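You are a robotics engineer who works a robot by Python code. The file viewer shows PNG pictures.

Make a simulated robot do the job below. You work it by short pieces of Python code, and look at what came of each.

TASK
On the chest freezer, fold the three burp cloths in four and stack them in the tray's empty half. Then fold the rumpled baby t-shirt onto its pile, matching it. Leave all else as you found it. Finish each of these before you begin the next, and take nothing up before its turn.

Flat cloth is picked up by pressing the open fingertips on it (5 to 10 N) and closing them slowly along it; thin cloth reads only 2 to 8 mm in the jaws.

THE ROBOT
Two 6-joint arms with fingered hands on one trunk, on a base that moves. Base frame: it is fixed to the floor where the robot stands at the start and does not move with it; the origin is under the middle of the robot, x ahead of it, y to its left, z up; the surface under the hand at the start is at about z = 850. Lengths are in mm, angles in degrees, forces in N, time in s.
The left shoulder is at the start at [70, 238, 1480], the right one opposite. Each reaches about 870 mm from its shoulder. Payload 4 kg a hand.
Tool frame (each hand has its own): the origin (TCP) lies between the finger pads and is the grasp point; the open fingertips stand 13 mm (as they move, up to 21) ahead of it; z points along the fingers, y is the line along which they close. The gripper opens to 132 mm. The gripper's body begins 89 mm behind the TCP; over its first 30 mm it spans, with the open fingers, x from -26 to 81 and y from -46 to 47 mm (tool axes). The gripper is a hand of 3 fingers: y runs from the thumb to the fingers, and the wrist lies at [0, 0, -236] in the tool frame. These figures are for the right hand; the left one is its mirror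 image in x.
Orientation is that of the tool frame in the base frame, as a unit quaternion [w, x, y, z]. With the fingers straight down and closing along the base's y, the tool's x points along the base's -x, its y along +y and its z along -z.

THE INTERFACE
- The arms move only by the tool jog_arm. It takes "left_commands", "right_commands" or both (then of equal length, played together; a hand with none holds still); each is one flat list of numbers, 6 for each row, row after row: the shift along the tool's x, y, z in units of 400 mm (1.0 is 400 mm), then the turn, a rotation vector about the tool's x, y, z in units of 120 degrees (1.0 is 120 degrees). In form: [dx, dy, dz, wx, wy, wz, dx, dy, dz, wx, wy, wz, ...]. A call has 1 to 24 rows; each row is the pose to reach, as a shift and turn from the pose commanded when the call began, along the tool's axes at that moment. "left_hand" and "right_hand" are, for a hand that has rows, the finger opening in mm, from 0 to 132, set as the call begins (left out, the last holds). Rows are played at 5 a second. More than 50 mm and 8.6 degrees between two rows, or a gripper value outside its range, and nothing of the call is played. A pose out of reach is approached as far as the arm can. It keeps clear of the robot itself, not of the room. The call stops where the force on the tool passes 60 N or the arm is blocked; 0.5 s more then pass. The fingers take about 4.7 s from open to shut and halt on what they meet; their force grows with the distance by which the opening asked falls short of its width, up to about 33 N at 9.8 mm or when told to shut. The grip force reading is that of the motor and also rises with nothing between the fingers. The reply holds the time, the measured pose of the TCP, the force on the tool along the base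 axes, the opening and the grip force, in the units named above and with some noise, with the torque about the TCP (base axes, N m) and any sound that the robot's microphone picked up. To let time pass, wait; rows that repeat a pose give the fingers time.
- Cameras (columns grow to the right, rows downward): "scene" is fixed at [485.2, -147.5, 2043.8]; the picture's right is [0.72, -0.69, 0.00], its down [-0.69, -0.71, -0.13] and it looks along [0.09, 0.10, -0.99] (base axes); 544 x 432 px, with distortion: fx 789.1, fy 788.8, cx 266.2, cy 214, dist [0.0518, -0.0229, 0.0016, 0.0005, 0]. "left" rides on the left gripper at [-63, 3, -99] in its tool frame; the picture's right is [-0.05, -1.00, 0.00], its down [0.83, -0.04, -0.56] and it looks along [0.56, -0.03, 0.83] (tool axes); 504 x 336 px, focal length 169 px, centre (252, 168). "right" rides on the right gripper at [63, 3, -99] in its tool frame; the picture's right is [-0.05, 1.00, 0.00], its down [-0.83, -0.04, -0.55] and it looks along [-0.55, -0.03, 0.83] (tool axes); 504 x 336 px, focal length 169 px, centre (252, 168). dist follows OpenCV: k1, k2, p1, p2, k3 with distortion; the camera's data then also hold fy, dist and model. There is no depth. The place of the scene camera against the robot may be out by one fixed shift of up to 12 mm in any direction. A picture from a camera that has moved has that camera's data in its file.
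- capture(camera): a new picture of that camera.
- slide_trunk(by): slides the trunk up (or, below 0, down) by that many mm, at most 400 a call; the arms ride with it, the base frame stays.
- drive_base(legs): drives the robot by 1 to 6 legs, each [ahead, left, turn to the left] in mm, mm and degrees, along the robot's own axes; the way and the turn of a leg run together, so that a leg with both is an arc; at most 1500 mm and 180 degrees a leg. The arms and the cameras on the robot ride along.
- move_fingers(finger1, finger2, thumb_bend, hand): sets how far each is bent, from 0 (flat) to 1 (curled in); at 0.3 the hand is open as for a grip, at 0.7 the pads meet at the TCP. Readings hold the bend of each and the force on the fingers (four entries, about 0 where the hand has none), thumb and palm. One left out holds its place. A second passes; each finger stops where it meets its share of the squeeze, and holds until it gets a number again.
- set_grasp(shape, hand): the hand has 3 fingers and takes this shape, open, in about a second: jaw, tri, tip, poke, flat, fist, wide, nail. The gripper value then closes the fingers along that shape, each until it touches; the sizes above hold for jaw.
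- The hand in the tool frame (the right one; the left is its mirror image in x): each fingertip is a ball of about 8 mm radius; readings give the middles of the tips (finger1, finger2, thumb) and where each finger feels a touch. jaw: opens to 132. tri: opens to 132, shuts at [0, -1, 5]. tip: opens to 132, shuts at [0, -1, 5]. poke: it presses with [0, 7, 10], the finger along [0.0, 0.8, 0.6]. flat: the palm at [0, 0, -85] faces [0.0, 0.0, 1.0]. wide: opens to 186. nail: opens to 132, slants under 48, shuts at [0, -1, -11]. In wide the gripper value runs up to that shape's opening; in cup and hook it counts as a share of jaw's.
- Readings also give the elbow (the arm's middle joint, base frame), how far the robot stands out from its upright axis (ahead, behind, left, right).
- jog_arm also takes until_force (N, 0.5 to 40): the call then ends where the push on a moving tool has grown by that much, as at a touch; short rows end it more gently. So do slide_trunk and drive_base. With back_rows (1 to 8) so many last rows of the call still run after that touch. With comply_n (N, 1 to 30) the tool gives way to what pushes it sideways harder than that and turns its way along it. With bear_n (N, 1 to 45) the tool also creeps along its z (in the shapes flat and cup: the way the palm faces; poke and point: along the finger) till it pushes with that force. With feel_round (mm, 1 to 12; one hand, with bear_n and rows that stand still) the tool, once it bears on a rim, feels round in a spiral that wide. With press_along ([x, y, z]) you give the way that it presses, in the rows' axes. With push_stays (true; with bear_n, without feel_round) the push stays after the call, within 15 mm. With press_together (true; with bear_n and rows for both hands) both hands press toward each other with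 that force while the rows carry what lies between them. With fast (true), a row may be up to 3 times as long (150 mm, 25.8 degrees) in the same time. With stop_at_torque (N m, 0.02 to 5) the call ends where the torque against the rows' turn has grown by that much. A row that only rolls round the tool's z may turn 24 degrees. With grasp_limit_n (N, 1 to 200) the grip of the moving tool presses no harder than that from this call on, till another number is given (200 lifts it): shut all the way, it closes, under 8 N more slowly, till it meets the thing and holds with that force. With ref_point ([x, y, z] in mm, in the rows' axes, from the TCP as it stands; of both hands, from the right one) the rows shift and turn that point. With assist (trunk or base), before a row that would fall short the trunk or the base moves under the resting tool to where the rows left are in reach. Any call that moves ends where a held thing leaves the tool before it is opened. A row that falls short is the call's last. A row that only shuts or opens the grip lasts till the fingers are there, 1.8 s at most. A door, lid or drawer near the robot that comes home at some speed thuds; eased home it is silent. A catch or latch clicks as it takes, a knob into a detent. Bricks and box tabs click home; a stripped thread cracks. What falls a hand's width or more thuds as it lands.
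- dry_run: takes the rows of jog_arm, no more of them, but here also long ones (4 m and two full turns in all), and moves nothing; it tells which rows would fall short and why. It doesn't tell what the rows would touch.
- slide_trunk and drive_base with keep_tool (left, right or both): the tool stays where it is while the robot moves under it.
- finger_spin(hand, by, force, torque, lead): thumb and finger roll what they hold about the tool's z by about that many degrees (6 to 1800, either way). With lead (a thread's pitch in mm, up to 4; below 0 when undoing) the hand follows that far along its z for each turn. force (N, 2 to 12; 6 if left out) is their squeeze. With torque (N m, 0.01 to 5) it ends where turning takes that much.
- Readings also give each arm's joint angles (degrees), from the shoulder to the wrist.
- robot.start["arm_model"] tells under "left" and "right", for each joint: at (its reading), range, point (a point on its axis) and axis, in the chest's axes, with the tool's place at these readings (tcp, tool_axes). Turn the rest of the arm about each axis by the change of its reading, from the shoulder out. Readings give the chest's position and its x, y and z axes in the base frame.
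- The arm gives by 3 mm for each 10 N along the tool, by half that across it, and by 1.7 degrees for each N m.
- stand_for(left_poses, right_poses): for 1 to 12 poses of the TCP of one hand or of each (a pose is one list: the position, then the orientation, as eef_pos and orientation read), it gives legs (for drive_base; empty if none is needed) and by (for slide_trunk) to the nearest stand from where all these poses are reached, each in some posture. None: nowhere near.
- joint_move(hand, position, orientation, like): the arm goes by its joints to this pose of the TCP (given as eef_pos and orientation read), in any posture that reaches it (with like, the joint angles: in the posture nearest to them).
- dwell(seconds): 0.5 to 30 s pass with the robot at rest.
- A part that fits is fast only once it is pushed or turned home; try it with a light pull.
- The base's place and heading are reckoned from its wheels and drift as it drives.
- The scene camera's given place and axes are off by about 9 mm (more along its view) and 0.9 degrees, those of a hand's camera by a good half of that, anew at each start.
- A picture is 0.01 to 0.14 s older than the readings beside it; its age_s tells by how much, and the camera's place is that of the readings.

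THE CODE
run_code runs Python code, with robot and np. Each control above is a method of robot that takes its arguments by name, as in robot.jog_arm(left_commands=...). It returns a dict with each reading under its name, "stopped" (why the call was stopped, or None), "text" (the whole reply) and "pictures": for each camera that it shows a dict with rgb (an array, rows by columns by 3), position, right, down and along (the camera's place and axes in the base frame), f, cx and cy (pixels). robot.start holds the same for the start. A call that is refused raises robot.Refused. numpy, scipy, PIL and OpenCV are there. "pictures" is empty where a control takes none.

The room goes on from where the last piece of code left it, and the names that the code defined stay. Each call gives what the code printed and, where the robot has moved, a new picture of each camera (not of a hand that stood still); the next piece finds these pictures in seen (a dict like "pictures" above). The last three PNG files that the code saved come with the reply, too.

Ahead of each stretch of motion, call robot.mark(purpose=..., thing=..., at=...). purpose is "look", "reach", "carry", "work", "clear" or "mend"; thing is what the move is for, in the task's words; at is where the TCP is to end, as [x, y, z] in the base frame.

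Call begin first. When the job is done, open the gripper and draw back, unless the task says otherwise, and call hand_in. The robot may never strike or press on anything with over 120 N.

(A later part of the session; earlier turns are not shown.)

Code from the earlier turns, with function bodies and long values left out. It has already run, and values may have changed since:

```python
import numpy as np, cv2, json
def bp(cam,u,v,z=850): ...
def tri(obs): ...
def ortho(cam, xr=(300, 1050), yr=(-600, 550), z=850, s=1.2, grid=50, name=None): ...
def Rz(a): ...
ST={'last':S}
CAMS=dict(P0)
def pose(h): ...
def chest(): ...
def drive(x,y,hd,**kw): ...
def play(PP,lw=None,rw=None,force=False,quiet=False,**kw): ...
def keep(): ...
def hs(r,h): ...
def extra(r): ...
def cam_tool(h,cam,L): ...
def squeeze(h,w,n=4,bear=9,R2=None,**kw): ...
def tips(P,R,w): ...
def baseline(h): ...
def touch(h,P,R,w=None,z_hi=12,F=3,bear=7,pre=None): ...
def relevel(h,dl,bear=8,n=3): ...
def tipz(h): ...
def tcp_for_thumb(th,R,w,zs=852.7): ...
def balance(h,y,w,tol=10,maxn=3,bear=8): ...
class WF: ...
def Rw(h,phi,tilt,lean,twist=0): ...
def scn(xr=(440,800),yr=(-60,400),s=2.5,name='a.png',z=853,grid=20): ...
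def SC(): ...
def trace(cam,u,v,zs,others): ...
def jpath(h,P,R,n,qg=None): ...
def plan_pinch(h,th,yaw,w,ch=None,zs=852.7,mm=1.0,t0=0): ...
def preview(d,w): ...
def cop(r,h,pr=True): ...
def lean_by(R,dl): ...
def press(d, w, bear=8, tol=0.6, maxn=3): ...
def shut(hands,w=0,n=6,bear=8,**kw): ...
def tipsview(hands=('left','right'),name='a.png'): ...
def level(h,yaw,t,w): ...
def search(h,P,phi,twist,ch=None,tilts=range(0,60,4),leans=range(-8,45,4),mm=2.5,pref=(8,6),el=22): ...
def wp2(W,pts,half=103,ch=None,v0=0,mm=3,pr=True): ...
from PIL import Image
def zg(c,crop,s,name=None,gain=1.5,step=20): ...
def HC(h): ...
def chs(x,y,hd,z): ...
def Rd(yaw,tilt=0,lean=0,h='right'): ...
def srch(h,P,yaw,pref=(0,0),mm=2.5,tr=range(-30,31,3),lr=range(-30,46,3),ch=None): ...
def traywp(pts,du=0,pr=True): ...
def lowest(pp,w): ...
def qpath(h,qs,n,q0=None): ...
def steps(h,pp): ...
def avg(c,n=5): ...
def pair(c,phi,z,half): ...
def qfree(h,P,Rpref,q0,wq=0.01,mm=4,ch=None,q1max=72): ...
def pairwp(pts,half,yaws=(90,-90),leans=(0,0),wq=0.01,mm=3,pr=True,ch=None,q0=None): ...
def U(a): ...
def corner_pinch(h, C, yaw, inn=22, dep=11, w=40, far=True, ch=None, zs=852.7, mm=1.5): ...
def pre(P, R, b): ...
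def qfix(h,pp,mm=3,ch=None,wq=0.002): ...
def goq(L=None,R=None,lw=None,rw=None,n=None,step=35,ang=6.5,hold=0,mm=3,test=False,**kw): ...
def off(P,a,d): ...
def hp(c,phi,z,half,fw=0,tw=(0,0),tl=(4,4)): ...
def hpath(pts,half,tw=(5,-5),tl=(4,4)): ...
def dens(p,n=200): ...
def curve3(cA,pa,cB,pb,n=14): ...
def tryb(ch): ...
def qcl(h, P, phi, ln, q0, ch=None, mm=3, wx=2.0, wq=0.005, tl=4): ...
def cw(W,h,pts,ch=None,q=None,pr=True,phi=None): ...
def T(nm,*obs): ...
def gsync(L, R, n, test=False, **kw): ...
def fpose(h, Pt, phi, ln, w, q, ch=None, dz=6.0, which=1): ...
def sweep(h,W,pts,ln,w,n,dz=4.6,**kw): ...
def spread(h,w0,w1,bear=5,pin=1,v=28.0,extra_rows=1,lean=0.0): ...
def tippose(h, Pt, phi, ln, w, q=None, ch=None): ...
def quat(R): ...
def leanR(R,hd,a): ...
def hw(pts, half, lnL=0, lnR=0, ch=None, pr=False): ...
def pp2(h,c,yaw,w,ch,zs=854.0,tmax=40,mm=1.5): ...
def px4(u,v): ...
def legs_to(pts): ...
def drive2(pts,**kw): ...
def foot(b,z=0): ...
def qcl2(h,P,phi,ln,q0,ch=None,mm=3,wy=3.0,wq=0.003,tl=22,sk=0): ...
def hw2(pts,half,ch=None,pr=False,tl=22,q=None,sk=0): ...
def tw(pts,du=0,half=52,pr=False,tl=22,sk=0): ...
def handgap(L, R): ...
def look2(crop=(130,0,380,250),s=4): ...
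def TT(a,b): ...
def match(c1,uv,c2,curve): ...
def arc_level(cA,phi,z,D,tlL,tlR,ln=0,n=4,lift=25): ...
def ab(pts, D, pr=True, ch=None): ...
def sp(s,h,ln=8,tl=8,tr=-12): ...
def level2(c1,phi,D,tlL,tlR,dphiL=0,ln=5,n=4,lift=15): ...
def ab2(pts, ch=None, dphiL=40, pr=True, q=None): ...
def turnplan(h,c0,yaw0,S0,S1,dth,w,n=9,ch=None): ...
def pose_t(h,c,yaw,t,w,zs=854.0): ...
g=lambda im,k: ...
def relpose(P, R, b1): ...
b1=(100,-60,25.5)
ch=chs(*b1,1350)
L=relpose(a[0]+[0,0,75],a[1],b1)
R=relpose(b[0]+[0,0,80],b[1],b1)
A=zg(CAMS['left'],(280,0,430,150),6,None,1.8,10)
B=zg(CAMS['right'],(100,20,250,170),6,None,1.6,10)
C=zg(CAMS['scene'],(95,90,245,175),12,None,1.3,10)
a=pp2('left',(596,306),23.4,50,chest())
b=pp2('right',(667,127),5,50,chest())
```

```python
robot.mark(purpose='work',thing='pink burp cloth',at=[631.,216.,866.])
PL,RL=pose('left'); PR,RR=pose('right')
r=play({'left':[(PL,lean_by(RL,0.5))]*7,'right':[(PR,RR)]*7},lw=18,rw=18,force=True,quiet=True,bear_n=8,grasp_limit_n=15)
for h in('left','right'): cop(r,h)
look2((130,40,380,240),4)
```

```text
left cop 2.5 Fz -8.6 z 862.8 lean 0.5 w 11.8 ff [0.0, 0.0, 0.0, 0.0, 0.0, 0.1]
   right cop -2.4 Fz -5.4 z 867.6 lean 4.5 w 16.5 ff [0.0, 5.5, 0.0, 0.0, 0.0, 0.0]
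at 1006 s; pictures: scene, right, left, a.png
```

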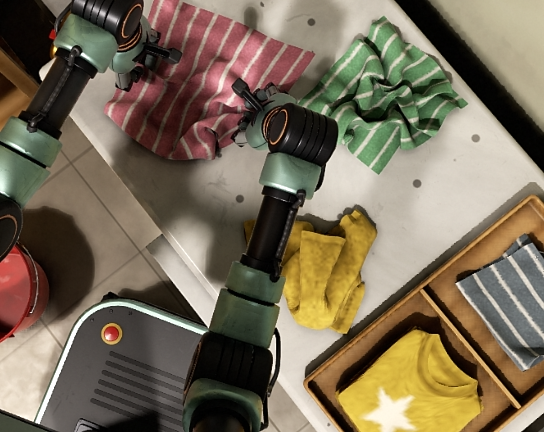

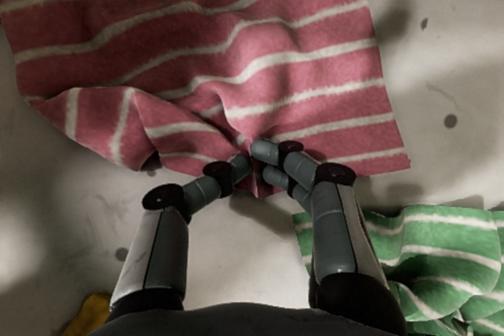

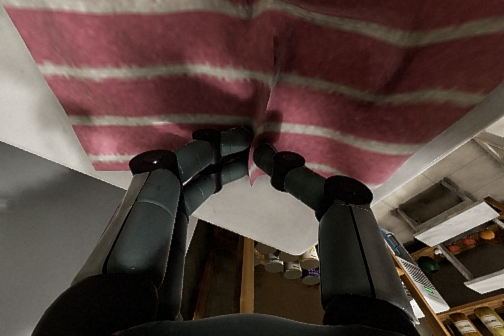

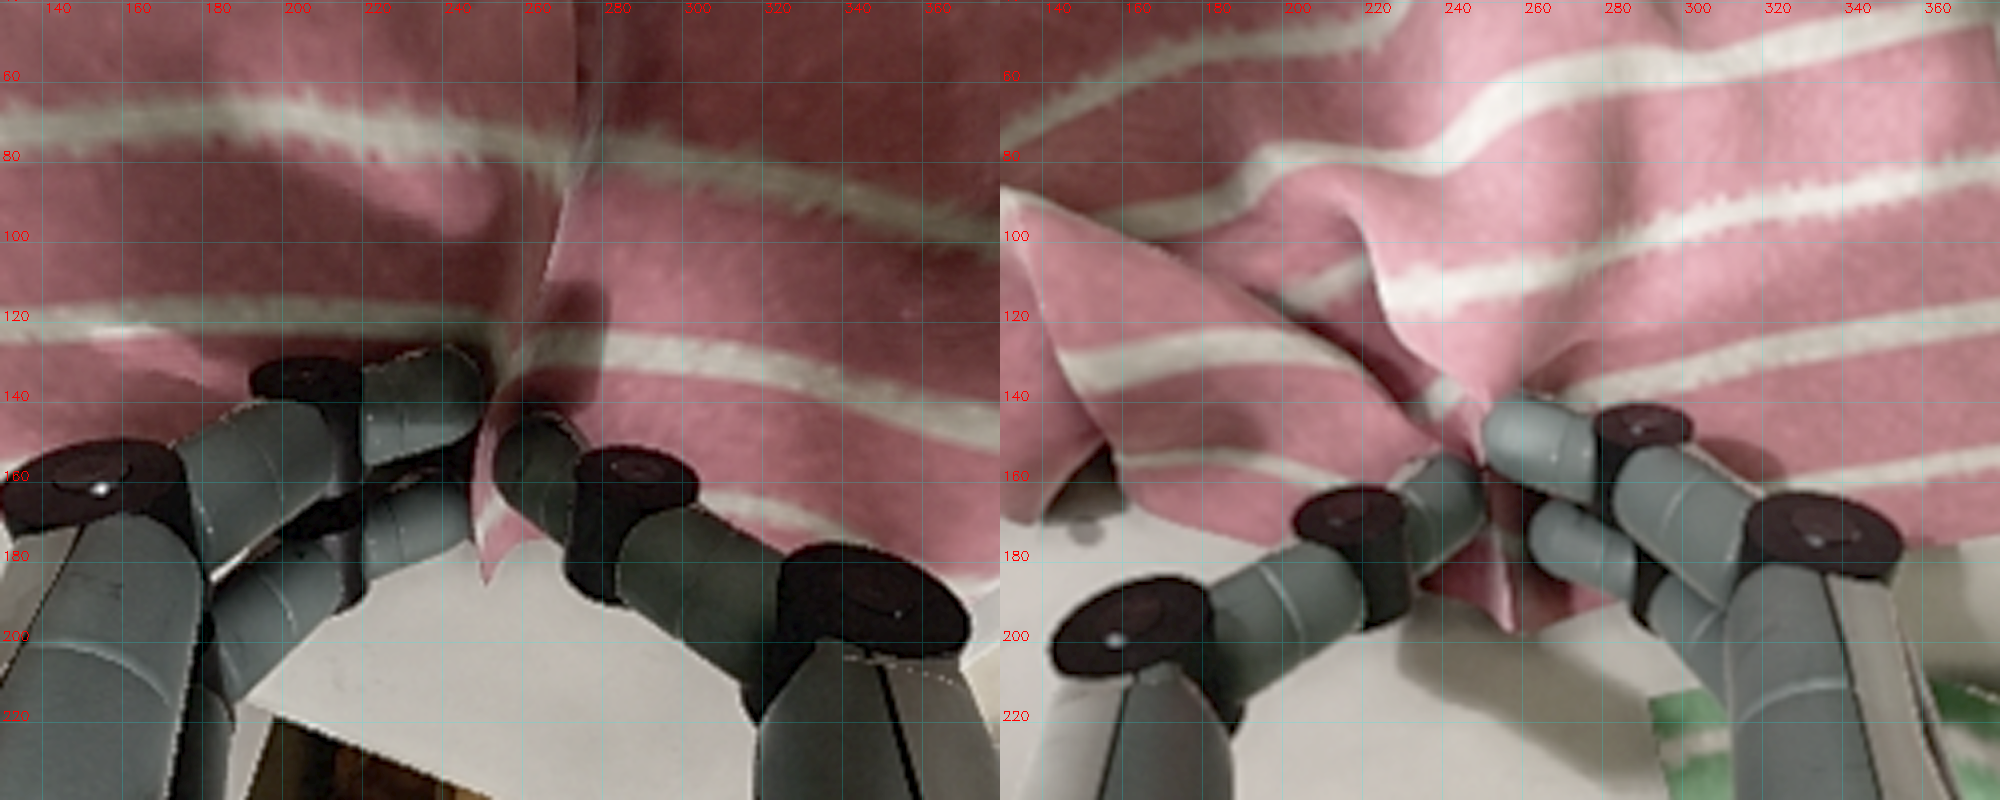

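```python
r=shut(['left','right'],0,5,bear=8,grasp_limit_n=15)
look2((130,40,380,240),4)
```

```text
[] 1007.7
left [597.2, 305.2, 862.6] F [-0.1, 0.3, 7.8] w 9.1 gf 15.0 ff [0.0, 0.0, 0.0, 0.0, 0.0, 0.0] tips [[-11.9, 7.7, 2.5], [12.3, 8.1, 3.5], [-1.0, -8.3, 0.9]] touch None
right [669.1, 130.0, 867.8] F [2.6, 0.0, 9.0] w 5.9 gf 15.1 ff [0.1, 7.6, 0.1, 0.0, 0.0, 0.0] tips [[11.8, 2.7, 1.3], [-11.6, 12.1, 2.9], [0.2, -1.5, 0.5]] touch [None, [-16.3, 9.6, 11.7], None]
at 1008 s; pictures: scene, right, a.png
```

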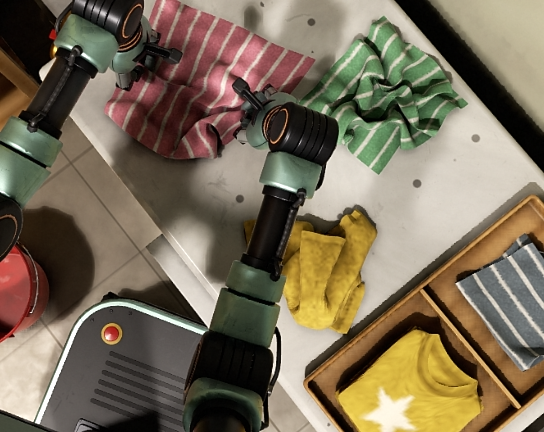

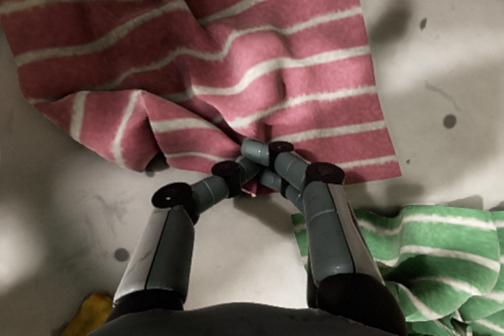

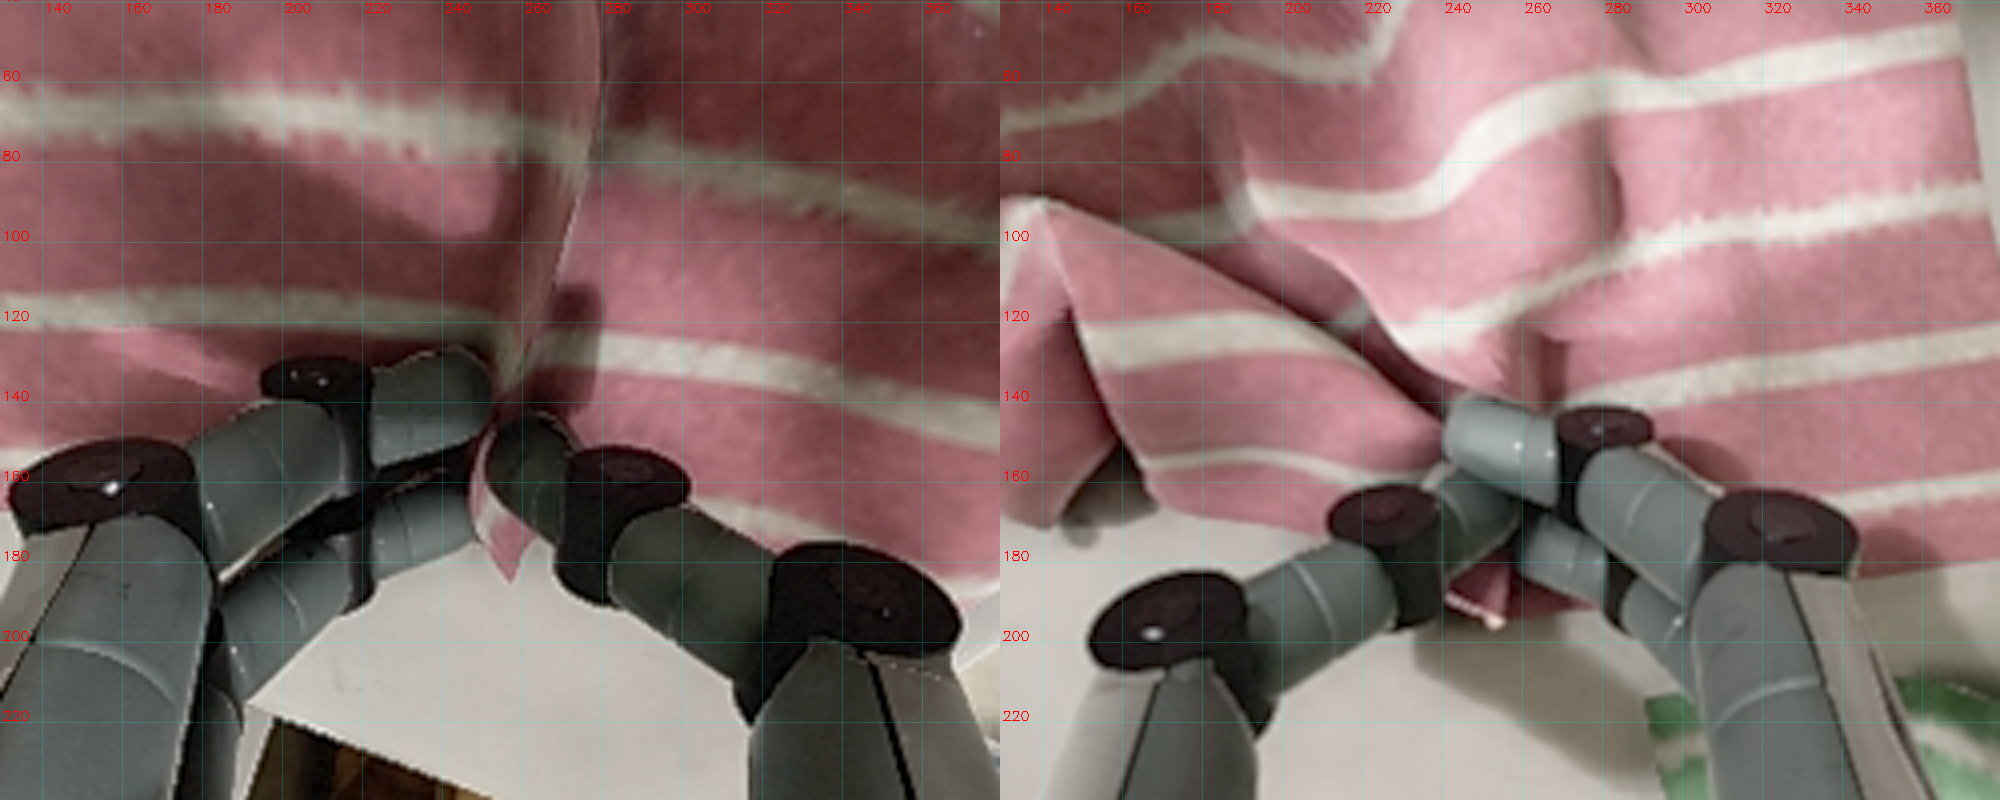

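```python
def two(pts,ch=None,pr=True,q=None):
    # pts: (centre, phi, z, D, lean, tiltL, tiltR)
    ql,qr=q or (np.array(ST['last']['left_joint angles']),np.array(ST['last']['right_joint angles'])); L=[];R=[]
    for c,phi,z,D,ln,tl,tr in pts:
        A,B_=pair(c,phi,z,D/2)
        ql,p,r_=qcl2('left',A,phi,ln,ql,ch,tl=tl); qr,p2,r2=qcl2('right',B_,phi,ln,qr,ch,tl=tr); L.append((A,r_)); R.append((B_,r2))
        if pr: print(p.round(),ql.round().astype(int).tolist(),(Rz(-phi)@r_[:,2]).round(2),'|',p2.round(),qr.round().astype(int).tolist(),(Rz(-phi)@r2[:,2]).round(2))
    return L,R
L,R=two([((637,219),22,880,194,2,0,26),((665,226),19,886,210,3,0,24)])
r=gsync(L,R,8); hs(r,'left'); hs(r,'right')
look2((100,0,420,240),3)
```

```text
[601. 309. 880.] [39, -12, 0, 54, -8, -92, 4] [ 0.02 -0.02 -1.  ] | [673. 129. 880.] [33, -7, 0, 60, 19, -89, 7] [ 0.03  0.44 -0.9 ]
[631. 325. 886.] [46, -11, 0, 42, -8, -86, 2] [ 0.05 -0.   -1.  ] | [699. 127. 886.] [36, -7, 0, 57, 18, -86, 9] [ 0.05  0.41 -0.91]
dist [190, 192, 194, 197, 200, 204, 207, 210] (np.float64(8.4), np.float64(0.9)) (np.float64(6.3), np.float64(7.0)) low 855 854
NOTE ["left joints allow a turn about the tool's z of: [170.0, -170.0]", "right joints allow a turn about the tool's z of: [160.0, -180.0]"]
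t 1010.4 stopped None
  left [629.6, 325.0, 881.0] F [0.3, -0.1, 0.1] w 8.7 gf 15.2 q [44.5, -11.7, 0.0, 45.0, -8.3, -87.0, 1.8]
  right [697.1, 127.3, 879.9] F [-0.2, 0.6, -0.5] w 0.0 gf 7.1 q [34.9, -6.4, 0.0, 58.7, 18.1, -87.4, 9.4]
left [629.6, 325.0, 881.0] F [0.3, -0.1, 0.1] w 8.7 gf 15.2 ff [0.0, 0.0, 0.1, 0.0, 0.0, 0.0] tips [[-11.9, 7.2, 2.7], [11.6, 8.8, 3.3], [-1.0, -8.3, 0.9]] touch None
right [697.1, 127.3, 879.9] F [-0.2, 0.6, -0.5] w 0.0 gf 7.1 ff [0.0, 0.1, 0.0, 0.0, 0.0, 0.1] tips [[12.1, 3.0, 4.2], [-11.9, 10.8, 5.8], [0.8, -1.0, 1.9]] touch None
at 1010 s; pictures: scene, right, left, a.png
```

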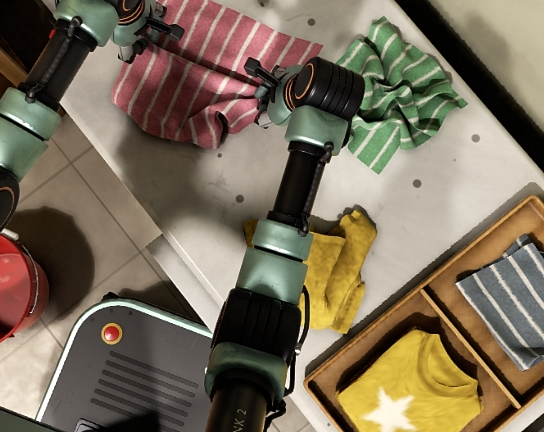

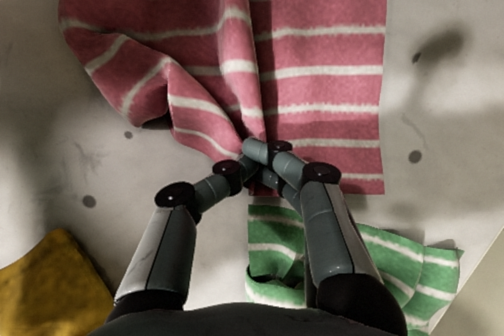

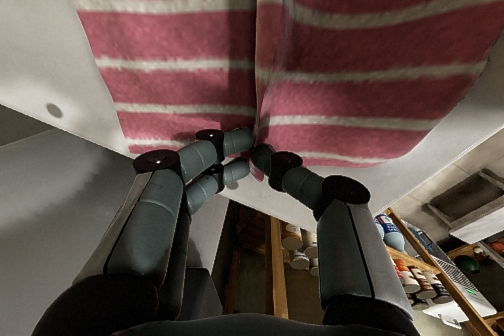

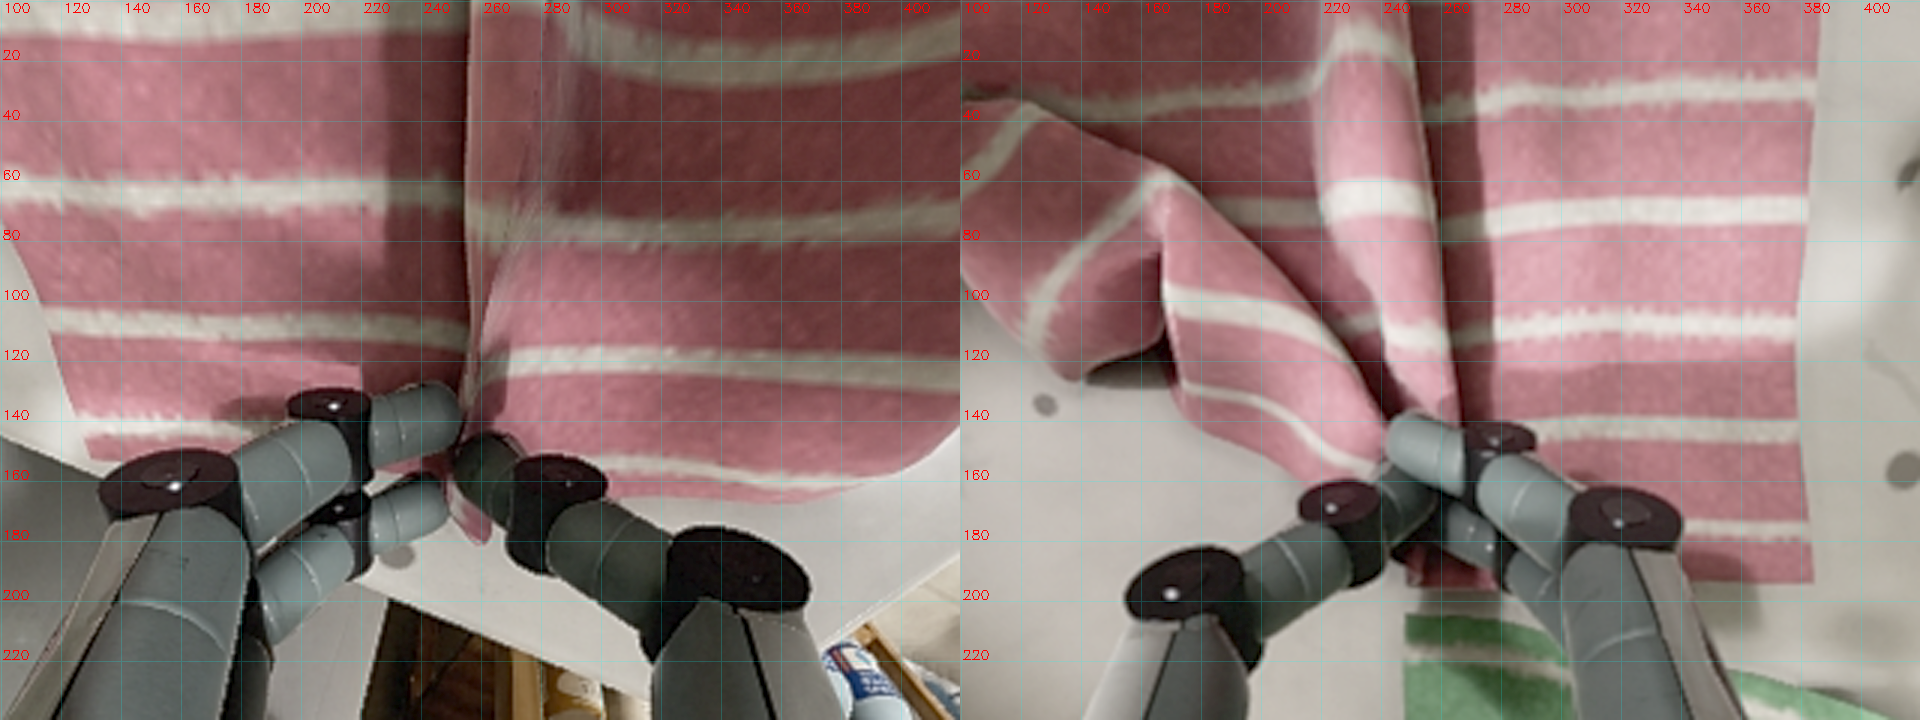

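```python
L,R=two([((700,234),17,892,216,8,4,22),((740,241),14,895,219,13,8,20)])
r=gsync(L,R,8); hs(r,'left'); hs(r,'right')
look2((100,0,500,240),2)
avg('scene',4); Image.fromarray(zg(CAMS['scene'],(100,0,380,170),6,None,1.3,10)).save('b.png')
```

```text
[668. 337. 892.] [52, -9, 0, 32, -2, -77, -1] [ 0.14 -0.07 -0.99] | [732. 131. 892.] [38, -7, 0, 55, 15, -82, 9] [ 0.13  0.37 -0.92]
[713. 347. 895.] [54, -8, 0, 28, 4, -63, -8] [ 0.34 -0.12 -0.93] | [766. 135. 895.] [41, -7, 0, 51, 12, -75, 11] [ 0.21  0.34 -0.92]
dist [210, 212, 215, 216, 218, 218, 219, 219] (np.float64(13.5), np.float64(3.8)) (np.float64(11.1), np.float64(2.1)) low 871 866
NOTE ["left joints allow a turn about the tool's z of: [160.0, -180.0]", "right joints allow a turn about the tool's z of: [160.0, -180.0]"]
t 1013.2 stopped None
  left [713.9, 346.8, 895.0] F [0.5, -0.1, 0.5] w 8.7 gf 15.0 q [52.7, -8.5, 0.0, 30.7, 3.8, -64.4, -7.5]
  right [766.4, 134.1, 894.5] F [-0.4, 0.5, -0.5] w 0.0 gf 7.2 q [39.6, -6.3, 0.0, 53.6, 11.8, -75.9, 11.2]
left [713.9, 346.8, 895.0] F [0.5, -0.1, 0.5] w 8.7 gf 15.0 ff [0.0, 0.1, 0.0, 0.0, 0.0, 0.0] tips [[-11.9, 7.2, 2.7], [11.6, 8.8, 3.3], [-1.0, -8.3, 0.9]] touch None
right [766.4, 134.1, 894.5] F [-0.4, 0.5, -0.5] w 0.0 gf 7.2 ff [0.0, 0.0, 0.1, 0.0, 0.0, 0.0] tips [[12.1, 3.0, 4.2], [-11.9, 10.8, 5.8], [0.8, -1.0, 1.9]] touch None
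at 1013 s; pictures: scene, right, left, a.png, b.png
```

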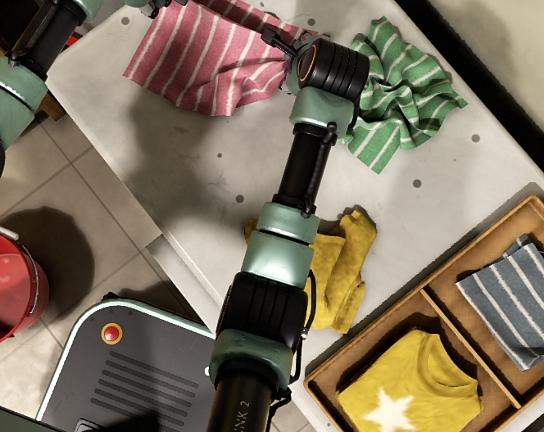

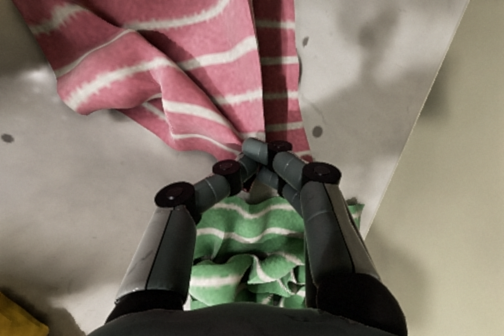

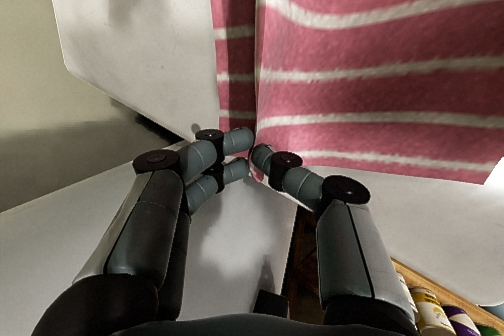

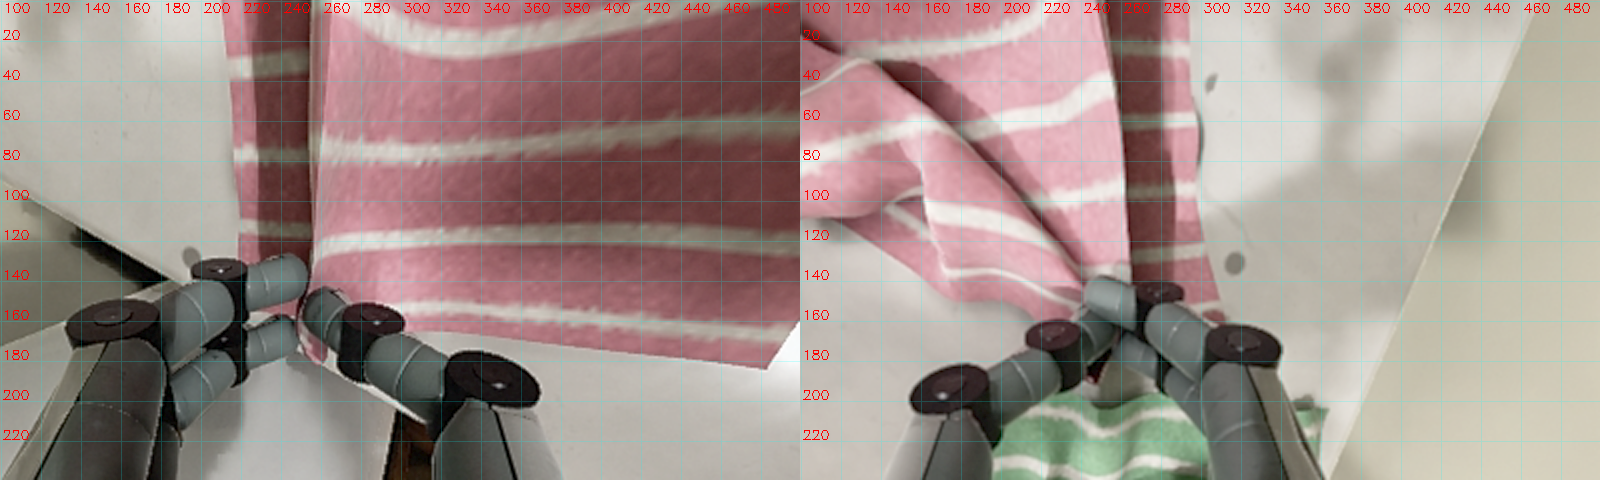

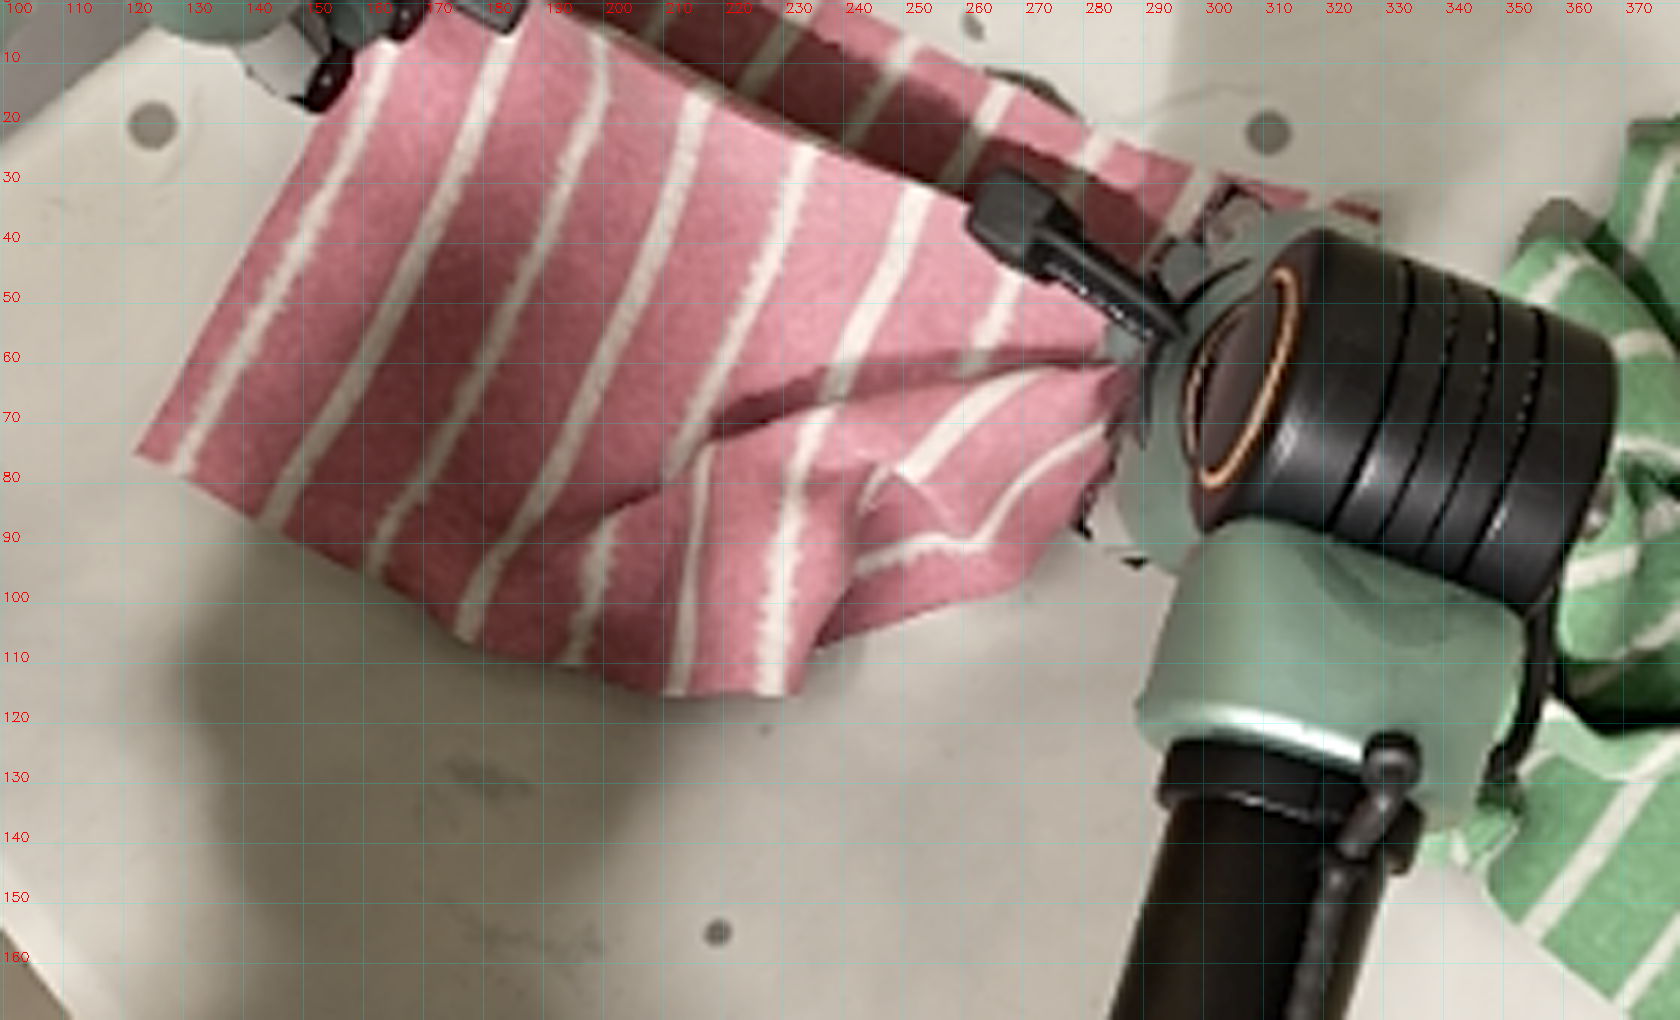

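```python
cl=HC('left'); PL,RL=pose('left')
c=bp(cl,483,184,853); print(c,c-PL,np.linalg.norm(c-PL))
for z in (870,880,890): print([bp(cl,u,v,z).round() for u,v in [(300,165),(380,173)]])
sc2=SC(); sc2['position']=sc2['position']+np.array([-5,11,0]); print(bp(sc2,122,75,853))
Image.fromarray(np.hstack([ortho(sc2,xr=(500,860),yr=(60,420),s=2.6,grid=20,z=854),g(ortho(HC('right'),xr=(500,860),yr=(60,420),s=2.6,grid=20,z=854),1.4)])).save('a.png')
```

```text
[565.61866392 316.68130971 853.        ] [-148.28133608  -30.11869029  -42.        ] 157.03022044662526
[array([681., 350., 870.]), array([630., 331., 870.])]
[array([682., 345., 880.]), array([635., 328., 880.])]
[array([683., 340., 890.]), array([640., 325., 890.])]
[567.61812669 312.41846995 853.        ]
at 1013 s; pictures: a.png
```

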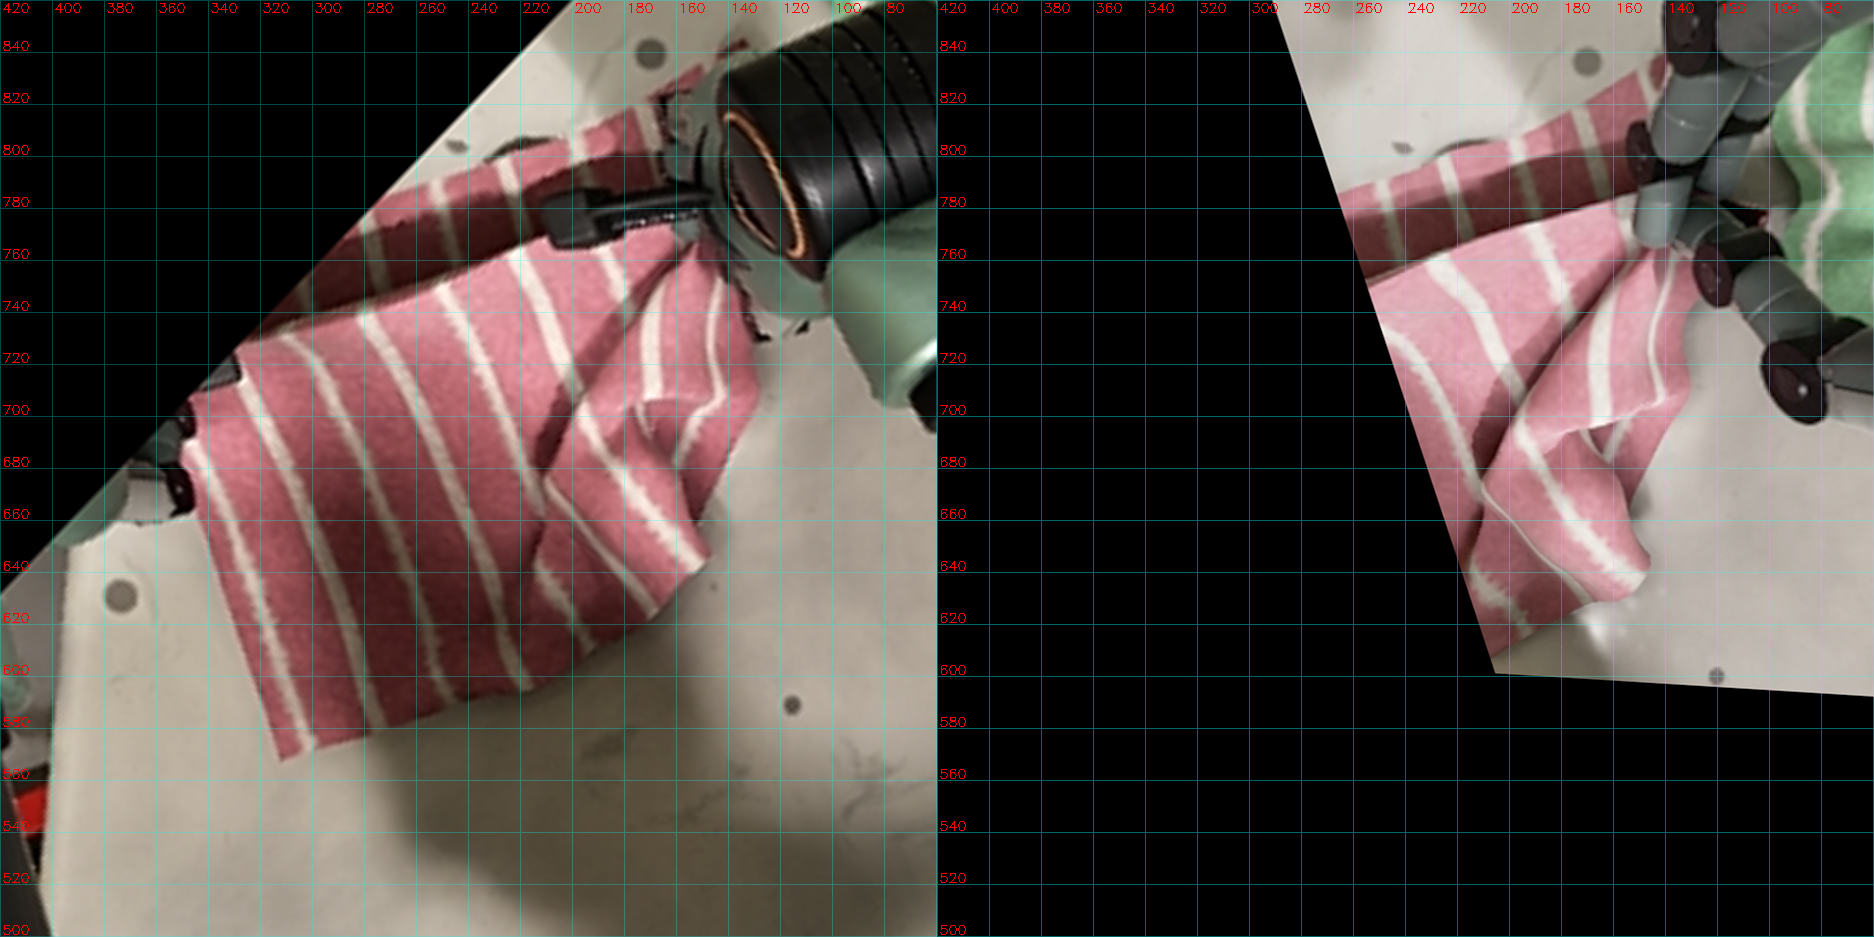

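```python
robot.mark(purpose='carry',thing='pink burp cloth',at=[700.,232.,1030.])
L,R=two([((738,240),13,950,220,12,6,21),((700,232),10,1030,222,8,3,24)])
r=gsync(L,R,12); hs(r,'left'); hs(r,'right')
look2((100,0,420,240),3)
avg('scene',4); Image.fromarray(zg(CAMS['scene'],(100,0,380,170),6,None,1.3,10)).save('b.png')
```

```text
[713. 347. 950.] [60, -9, 0, 28, 3, -74, -6] [ 0.25 -0.1  -0.96] | [763. 133. 950.] [41, -7, 0, 61, 12, -85, 14] [ 0.19  0.36 -0.91]
[ 681.  341. 1030.] [58, -10, 0, 47, -1, -98, -7] [ 0.14 -0.05 -0.99] | [ 719.  123. 1030.] [38, -8, 0, 81, 14, -103, 22] [ 0.13  0.41 -0.9 ]
dist [219, 219, 220, 220, 220, 220, 221, 221, 221, 222, 222, 222] (np.float64(14.3), np.float64(1.4)) (np.float64(14.9), np.float64(0.9)) low 888 888
NOTE ["left joints allow a turn about the tool's z of: [160.0, -180.0]", "right joints allow a turn about the tool's z of: [150.0, -190.0]"]
t 1016.8 stopped None
  left [680.3, 341.5, 1030.8] F [0.5, -0.5, -0.1] w 8.7 gf 14.7 q [57.5, -10.6, 0.0, 48.5, -1.7, -98.8, -7.8]
  right [718.5, 122.4, 1029.9] F [-0.3, 1.2, -0.9] w 0.0 gf 7.1 q [37.0, -7.7, 0.0, 82.7, 14.5, -103.7, 22.6]
left [680.3, 341.5, 1030.8] F [0.5, -0.5, -0.1] w 8.7 gf 14.7 ff [0.1, 0.0, 0.1, 0.1, 0.0, 0.0] tips [[-11.9, 7.2, 2.7], [11.9, 8.2, 3.5], [-1.0, -8.3, 0.9]] touch None
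right [718.5, 122.4, 1029.9] F [-0.3, 1.2, -0.9] w 0.0 gf 7.1 ff [0.1, 0.0, 0.0, 0.1, 0.0, 0.1] tips [[12.1, 3.0, 4.2], [-11.9, 10.8, 5.8], [0.8, -1.0, 1.9]] touch None
at 1017 s; pictures: scene, right, left, a.png, b.png
```

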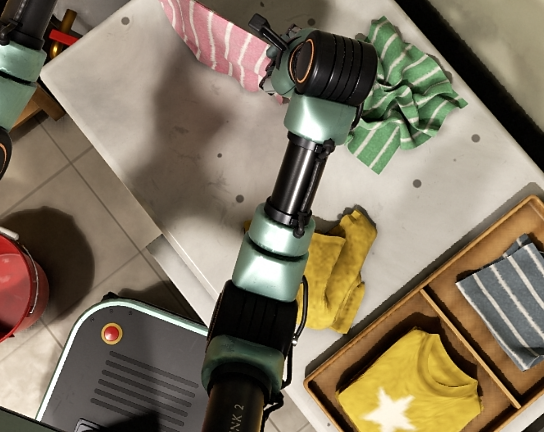

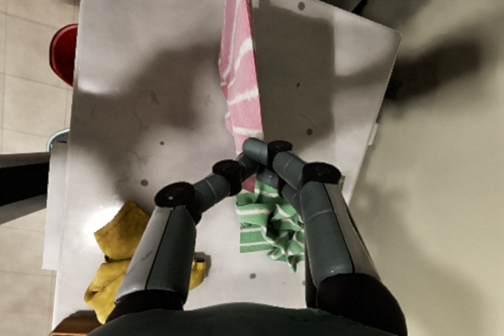

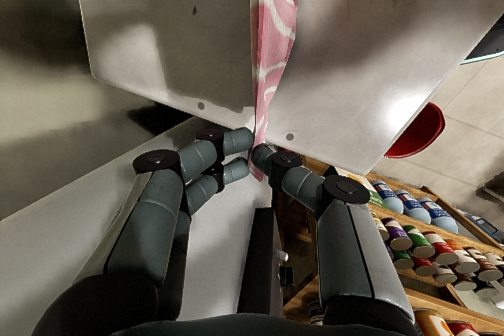

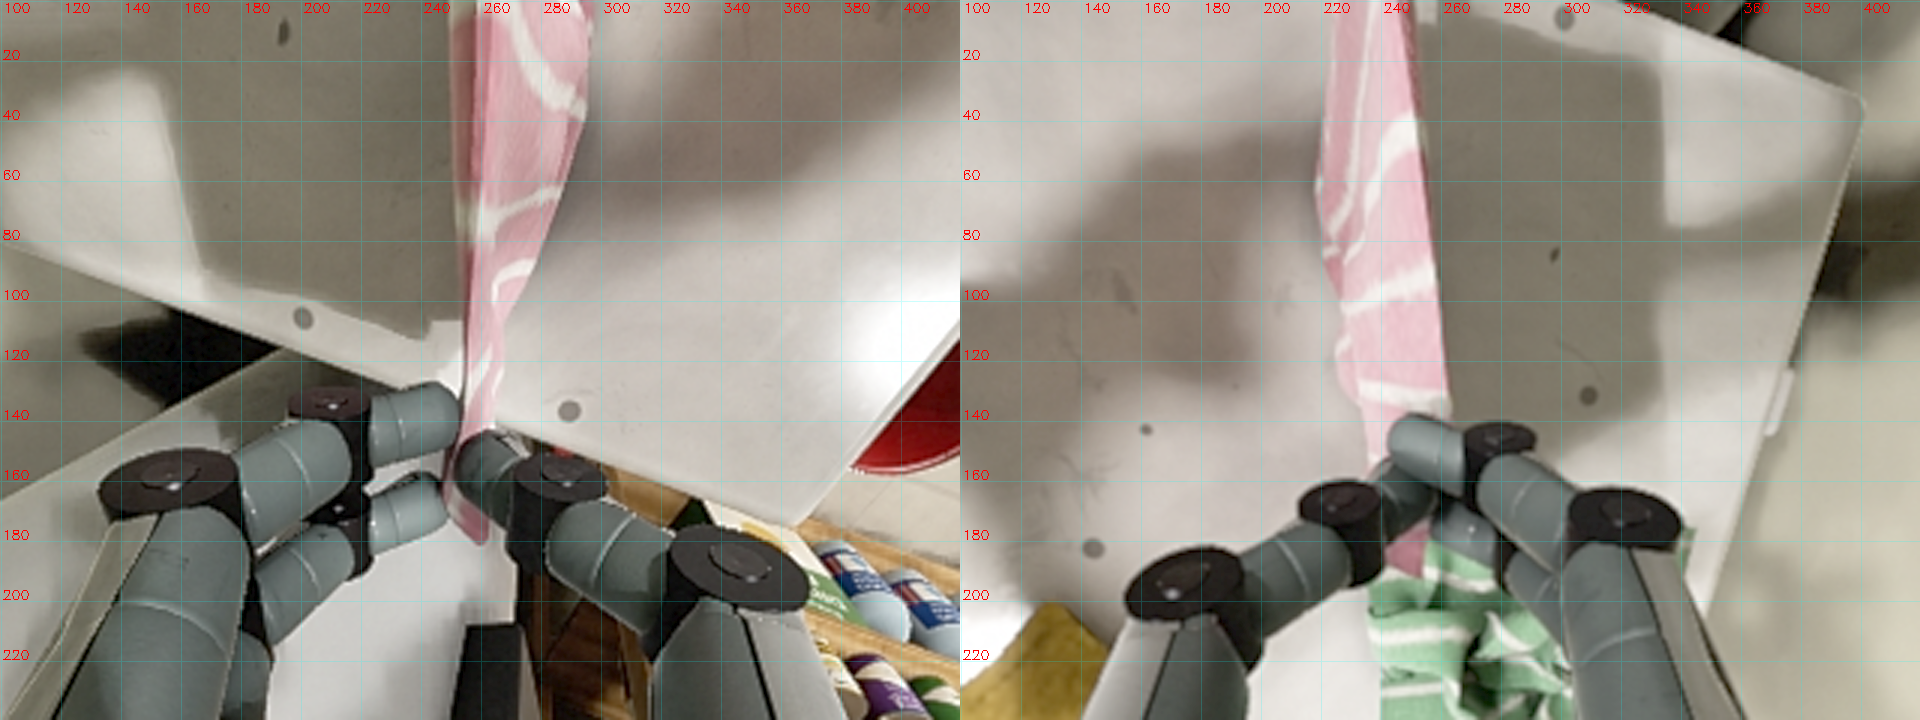

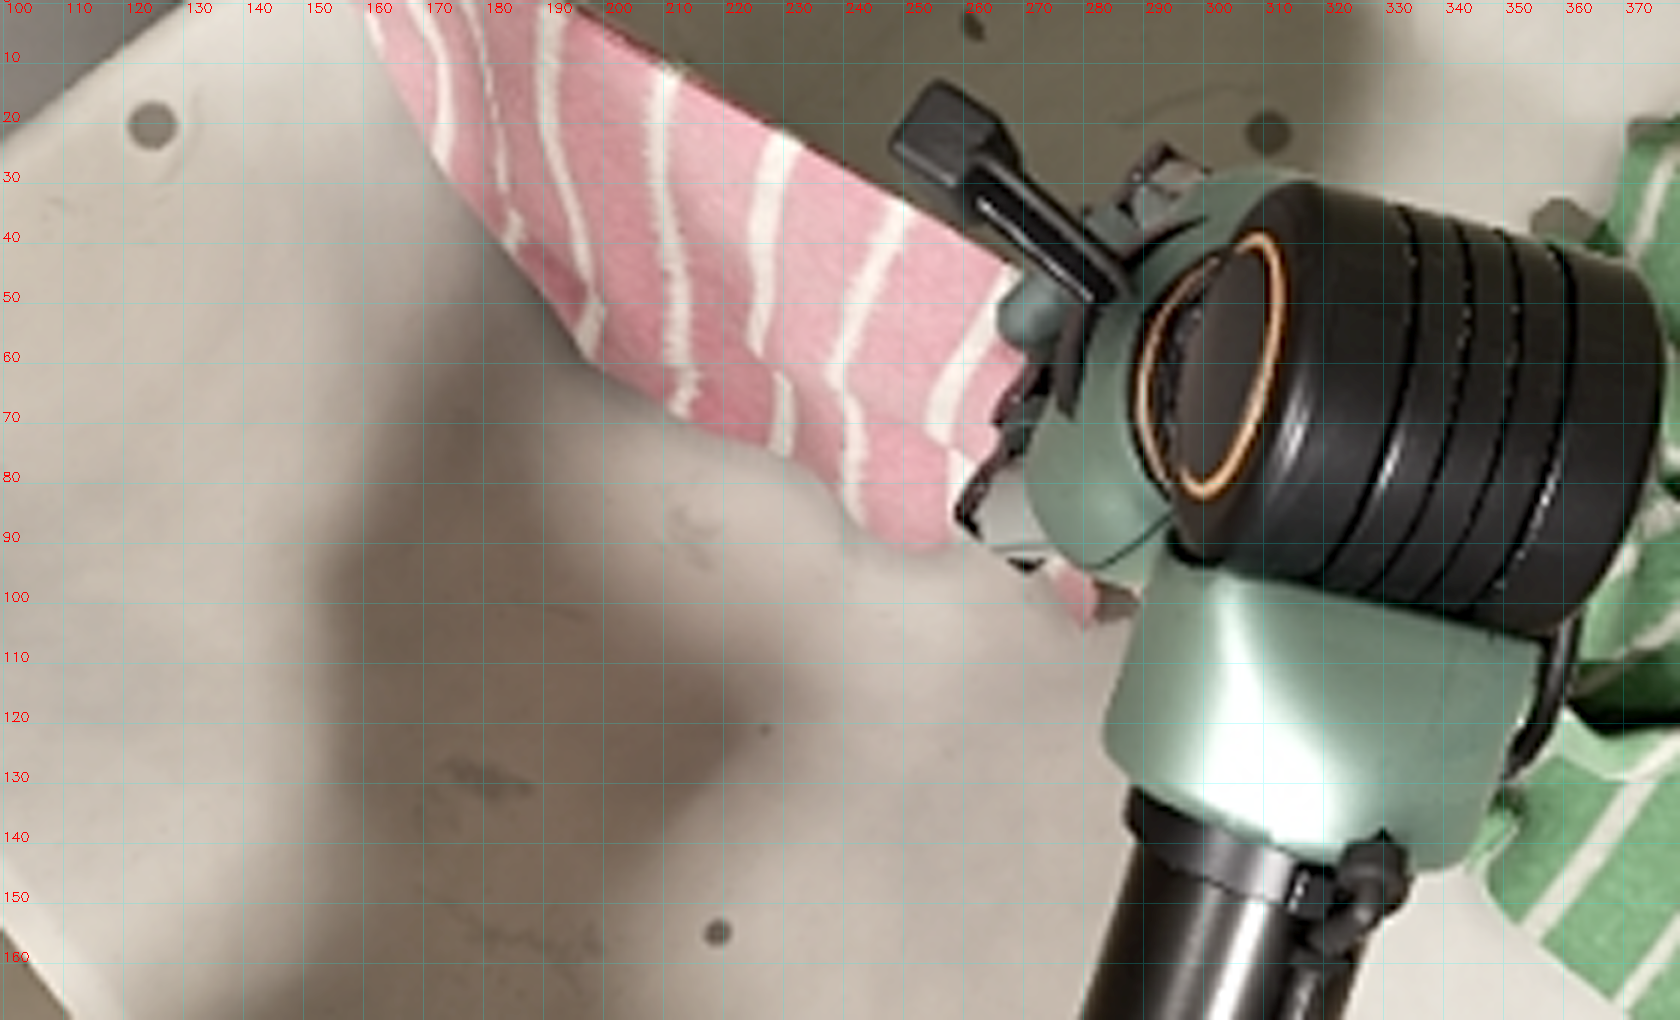

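```python
print(tri([(sc2,280,104),(HC('right'),223,125)]))
for ph in (-4,-12):
    print(ph)
    L,R=two([((738,240),ph+4,1015,222,12,0,24),((725,242),ph+2,998,222,10,0,24),((680,242),ph,975,222,6,0,24),((630,242),ph,935,222,4,0,24),((585,242),ph,897,222,4,0,24),((555,242),ph,880,222,6,0,24)])
```

```text
(array([700.17520518, 133.83477752, 861.91401769]), [28.75931999381641, 28.759319993816373])
-4
[ 738.  351. 1015.] [66, -10, 0, 28, -1, -77, -16] [ 0.29  0.02 -0.96] | [ 738.  129. 1015.] [35, -10, 0, 81, 7, -95, 29] [ 0.19  0.41 -0.89]
[729. 353. 998.] [64, -10, 0, 28, -1, -77, -18] [ 0.27  0.03 -0.96] | [721. 131. 998.] [33, -11, 0, 81, 8, -95, 32] [ 0.13  0.42 -0.9 ]
[688. 353. 975.] [63, -9, 0, 28, -2, -85, -21] [ 0.12  0.   -0.99] | [672. 131. 975.] [29, -9, 0, 83, 18, -99, 39] [-0.06  0.48 -0.88]
[638. 353. 935.] [49, -9, 0, 47, -4, -93, -23] [ 0.07 -0.   -1.  ] | [622. 131. 935.] [23, -8, 0, 82, 28, -98, 42] [-0.22  0.54 -0.81]
[593. 353. 897.] [37, -7, 0, 61, -4, -95, -25] [ 0.07 -0.   -1.  ] | [577. 131. 897.] [11, -7, 0, 87, 38, -89, 39] [-0.23  0.68 -0.7 ]
[563. 353. 880.] [29, -6, 0, 71, -3, -95, -27] [ 0.1  -0.   -0.99] | [547. 131. 880.] [4, -7, 0, 89, 43, -83, 36] [-0.22  0.75 -0.63]
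-12
[ 753.  350. 1015.] [65, -10, 0, 28, 0, -73, -24] [ 0.35  0.07 -0.93] | [ 723.  130. 1015.] [33, -11, 0, 84, 8, -97, 38] [ 0.1   0.45 -0.89]
[744. 351. 998.] [64, -10, 0, 28, 0, -73, -26] [ 0.33  0.08 -0.94] | [706. 133. 998.] [32, -10, 0, 83, 12, -97, 42] [ 0.01  0.46 -0.89]
[703. 351. 975.] [62, -10, 0, 28, -2, -81, -29] [ 0.18  0.04 -0.98] | [657. 133. 975.] [27, -9, 0, 85, 22, -100, 50] [-0.18  0.49 -0.85]
[653. 351. 935.] [54, -9, 0, 38, -3, -89, -30] [ 0.07 -0.   -1.  ] | [607. 133. 935.] [21, -7, 0, 84, 33, -98, 53] [-0.34  0.53 -0.77]
[608. 351. 897.] [41, -8, 0, 55, -4, -93, -32] [ 0.07 -0.   -1.  ] | [562. 133. 897.] [6, -7, 0, 91, 42, -84, 48] [-0.31  0.7  -0.64]
[578. 351. 880.] [32, -6, 0, 66, -2, -93, -34] [ 0.1  -0.   -0.99] | [532. 133. 880.] [1, -7, 0, 91, 47, -81, 47] [-0.33  0.74 -0.58]
at 1017 s; pictures: none, as the robot has not moved
```

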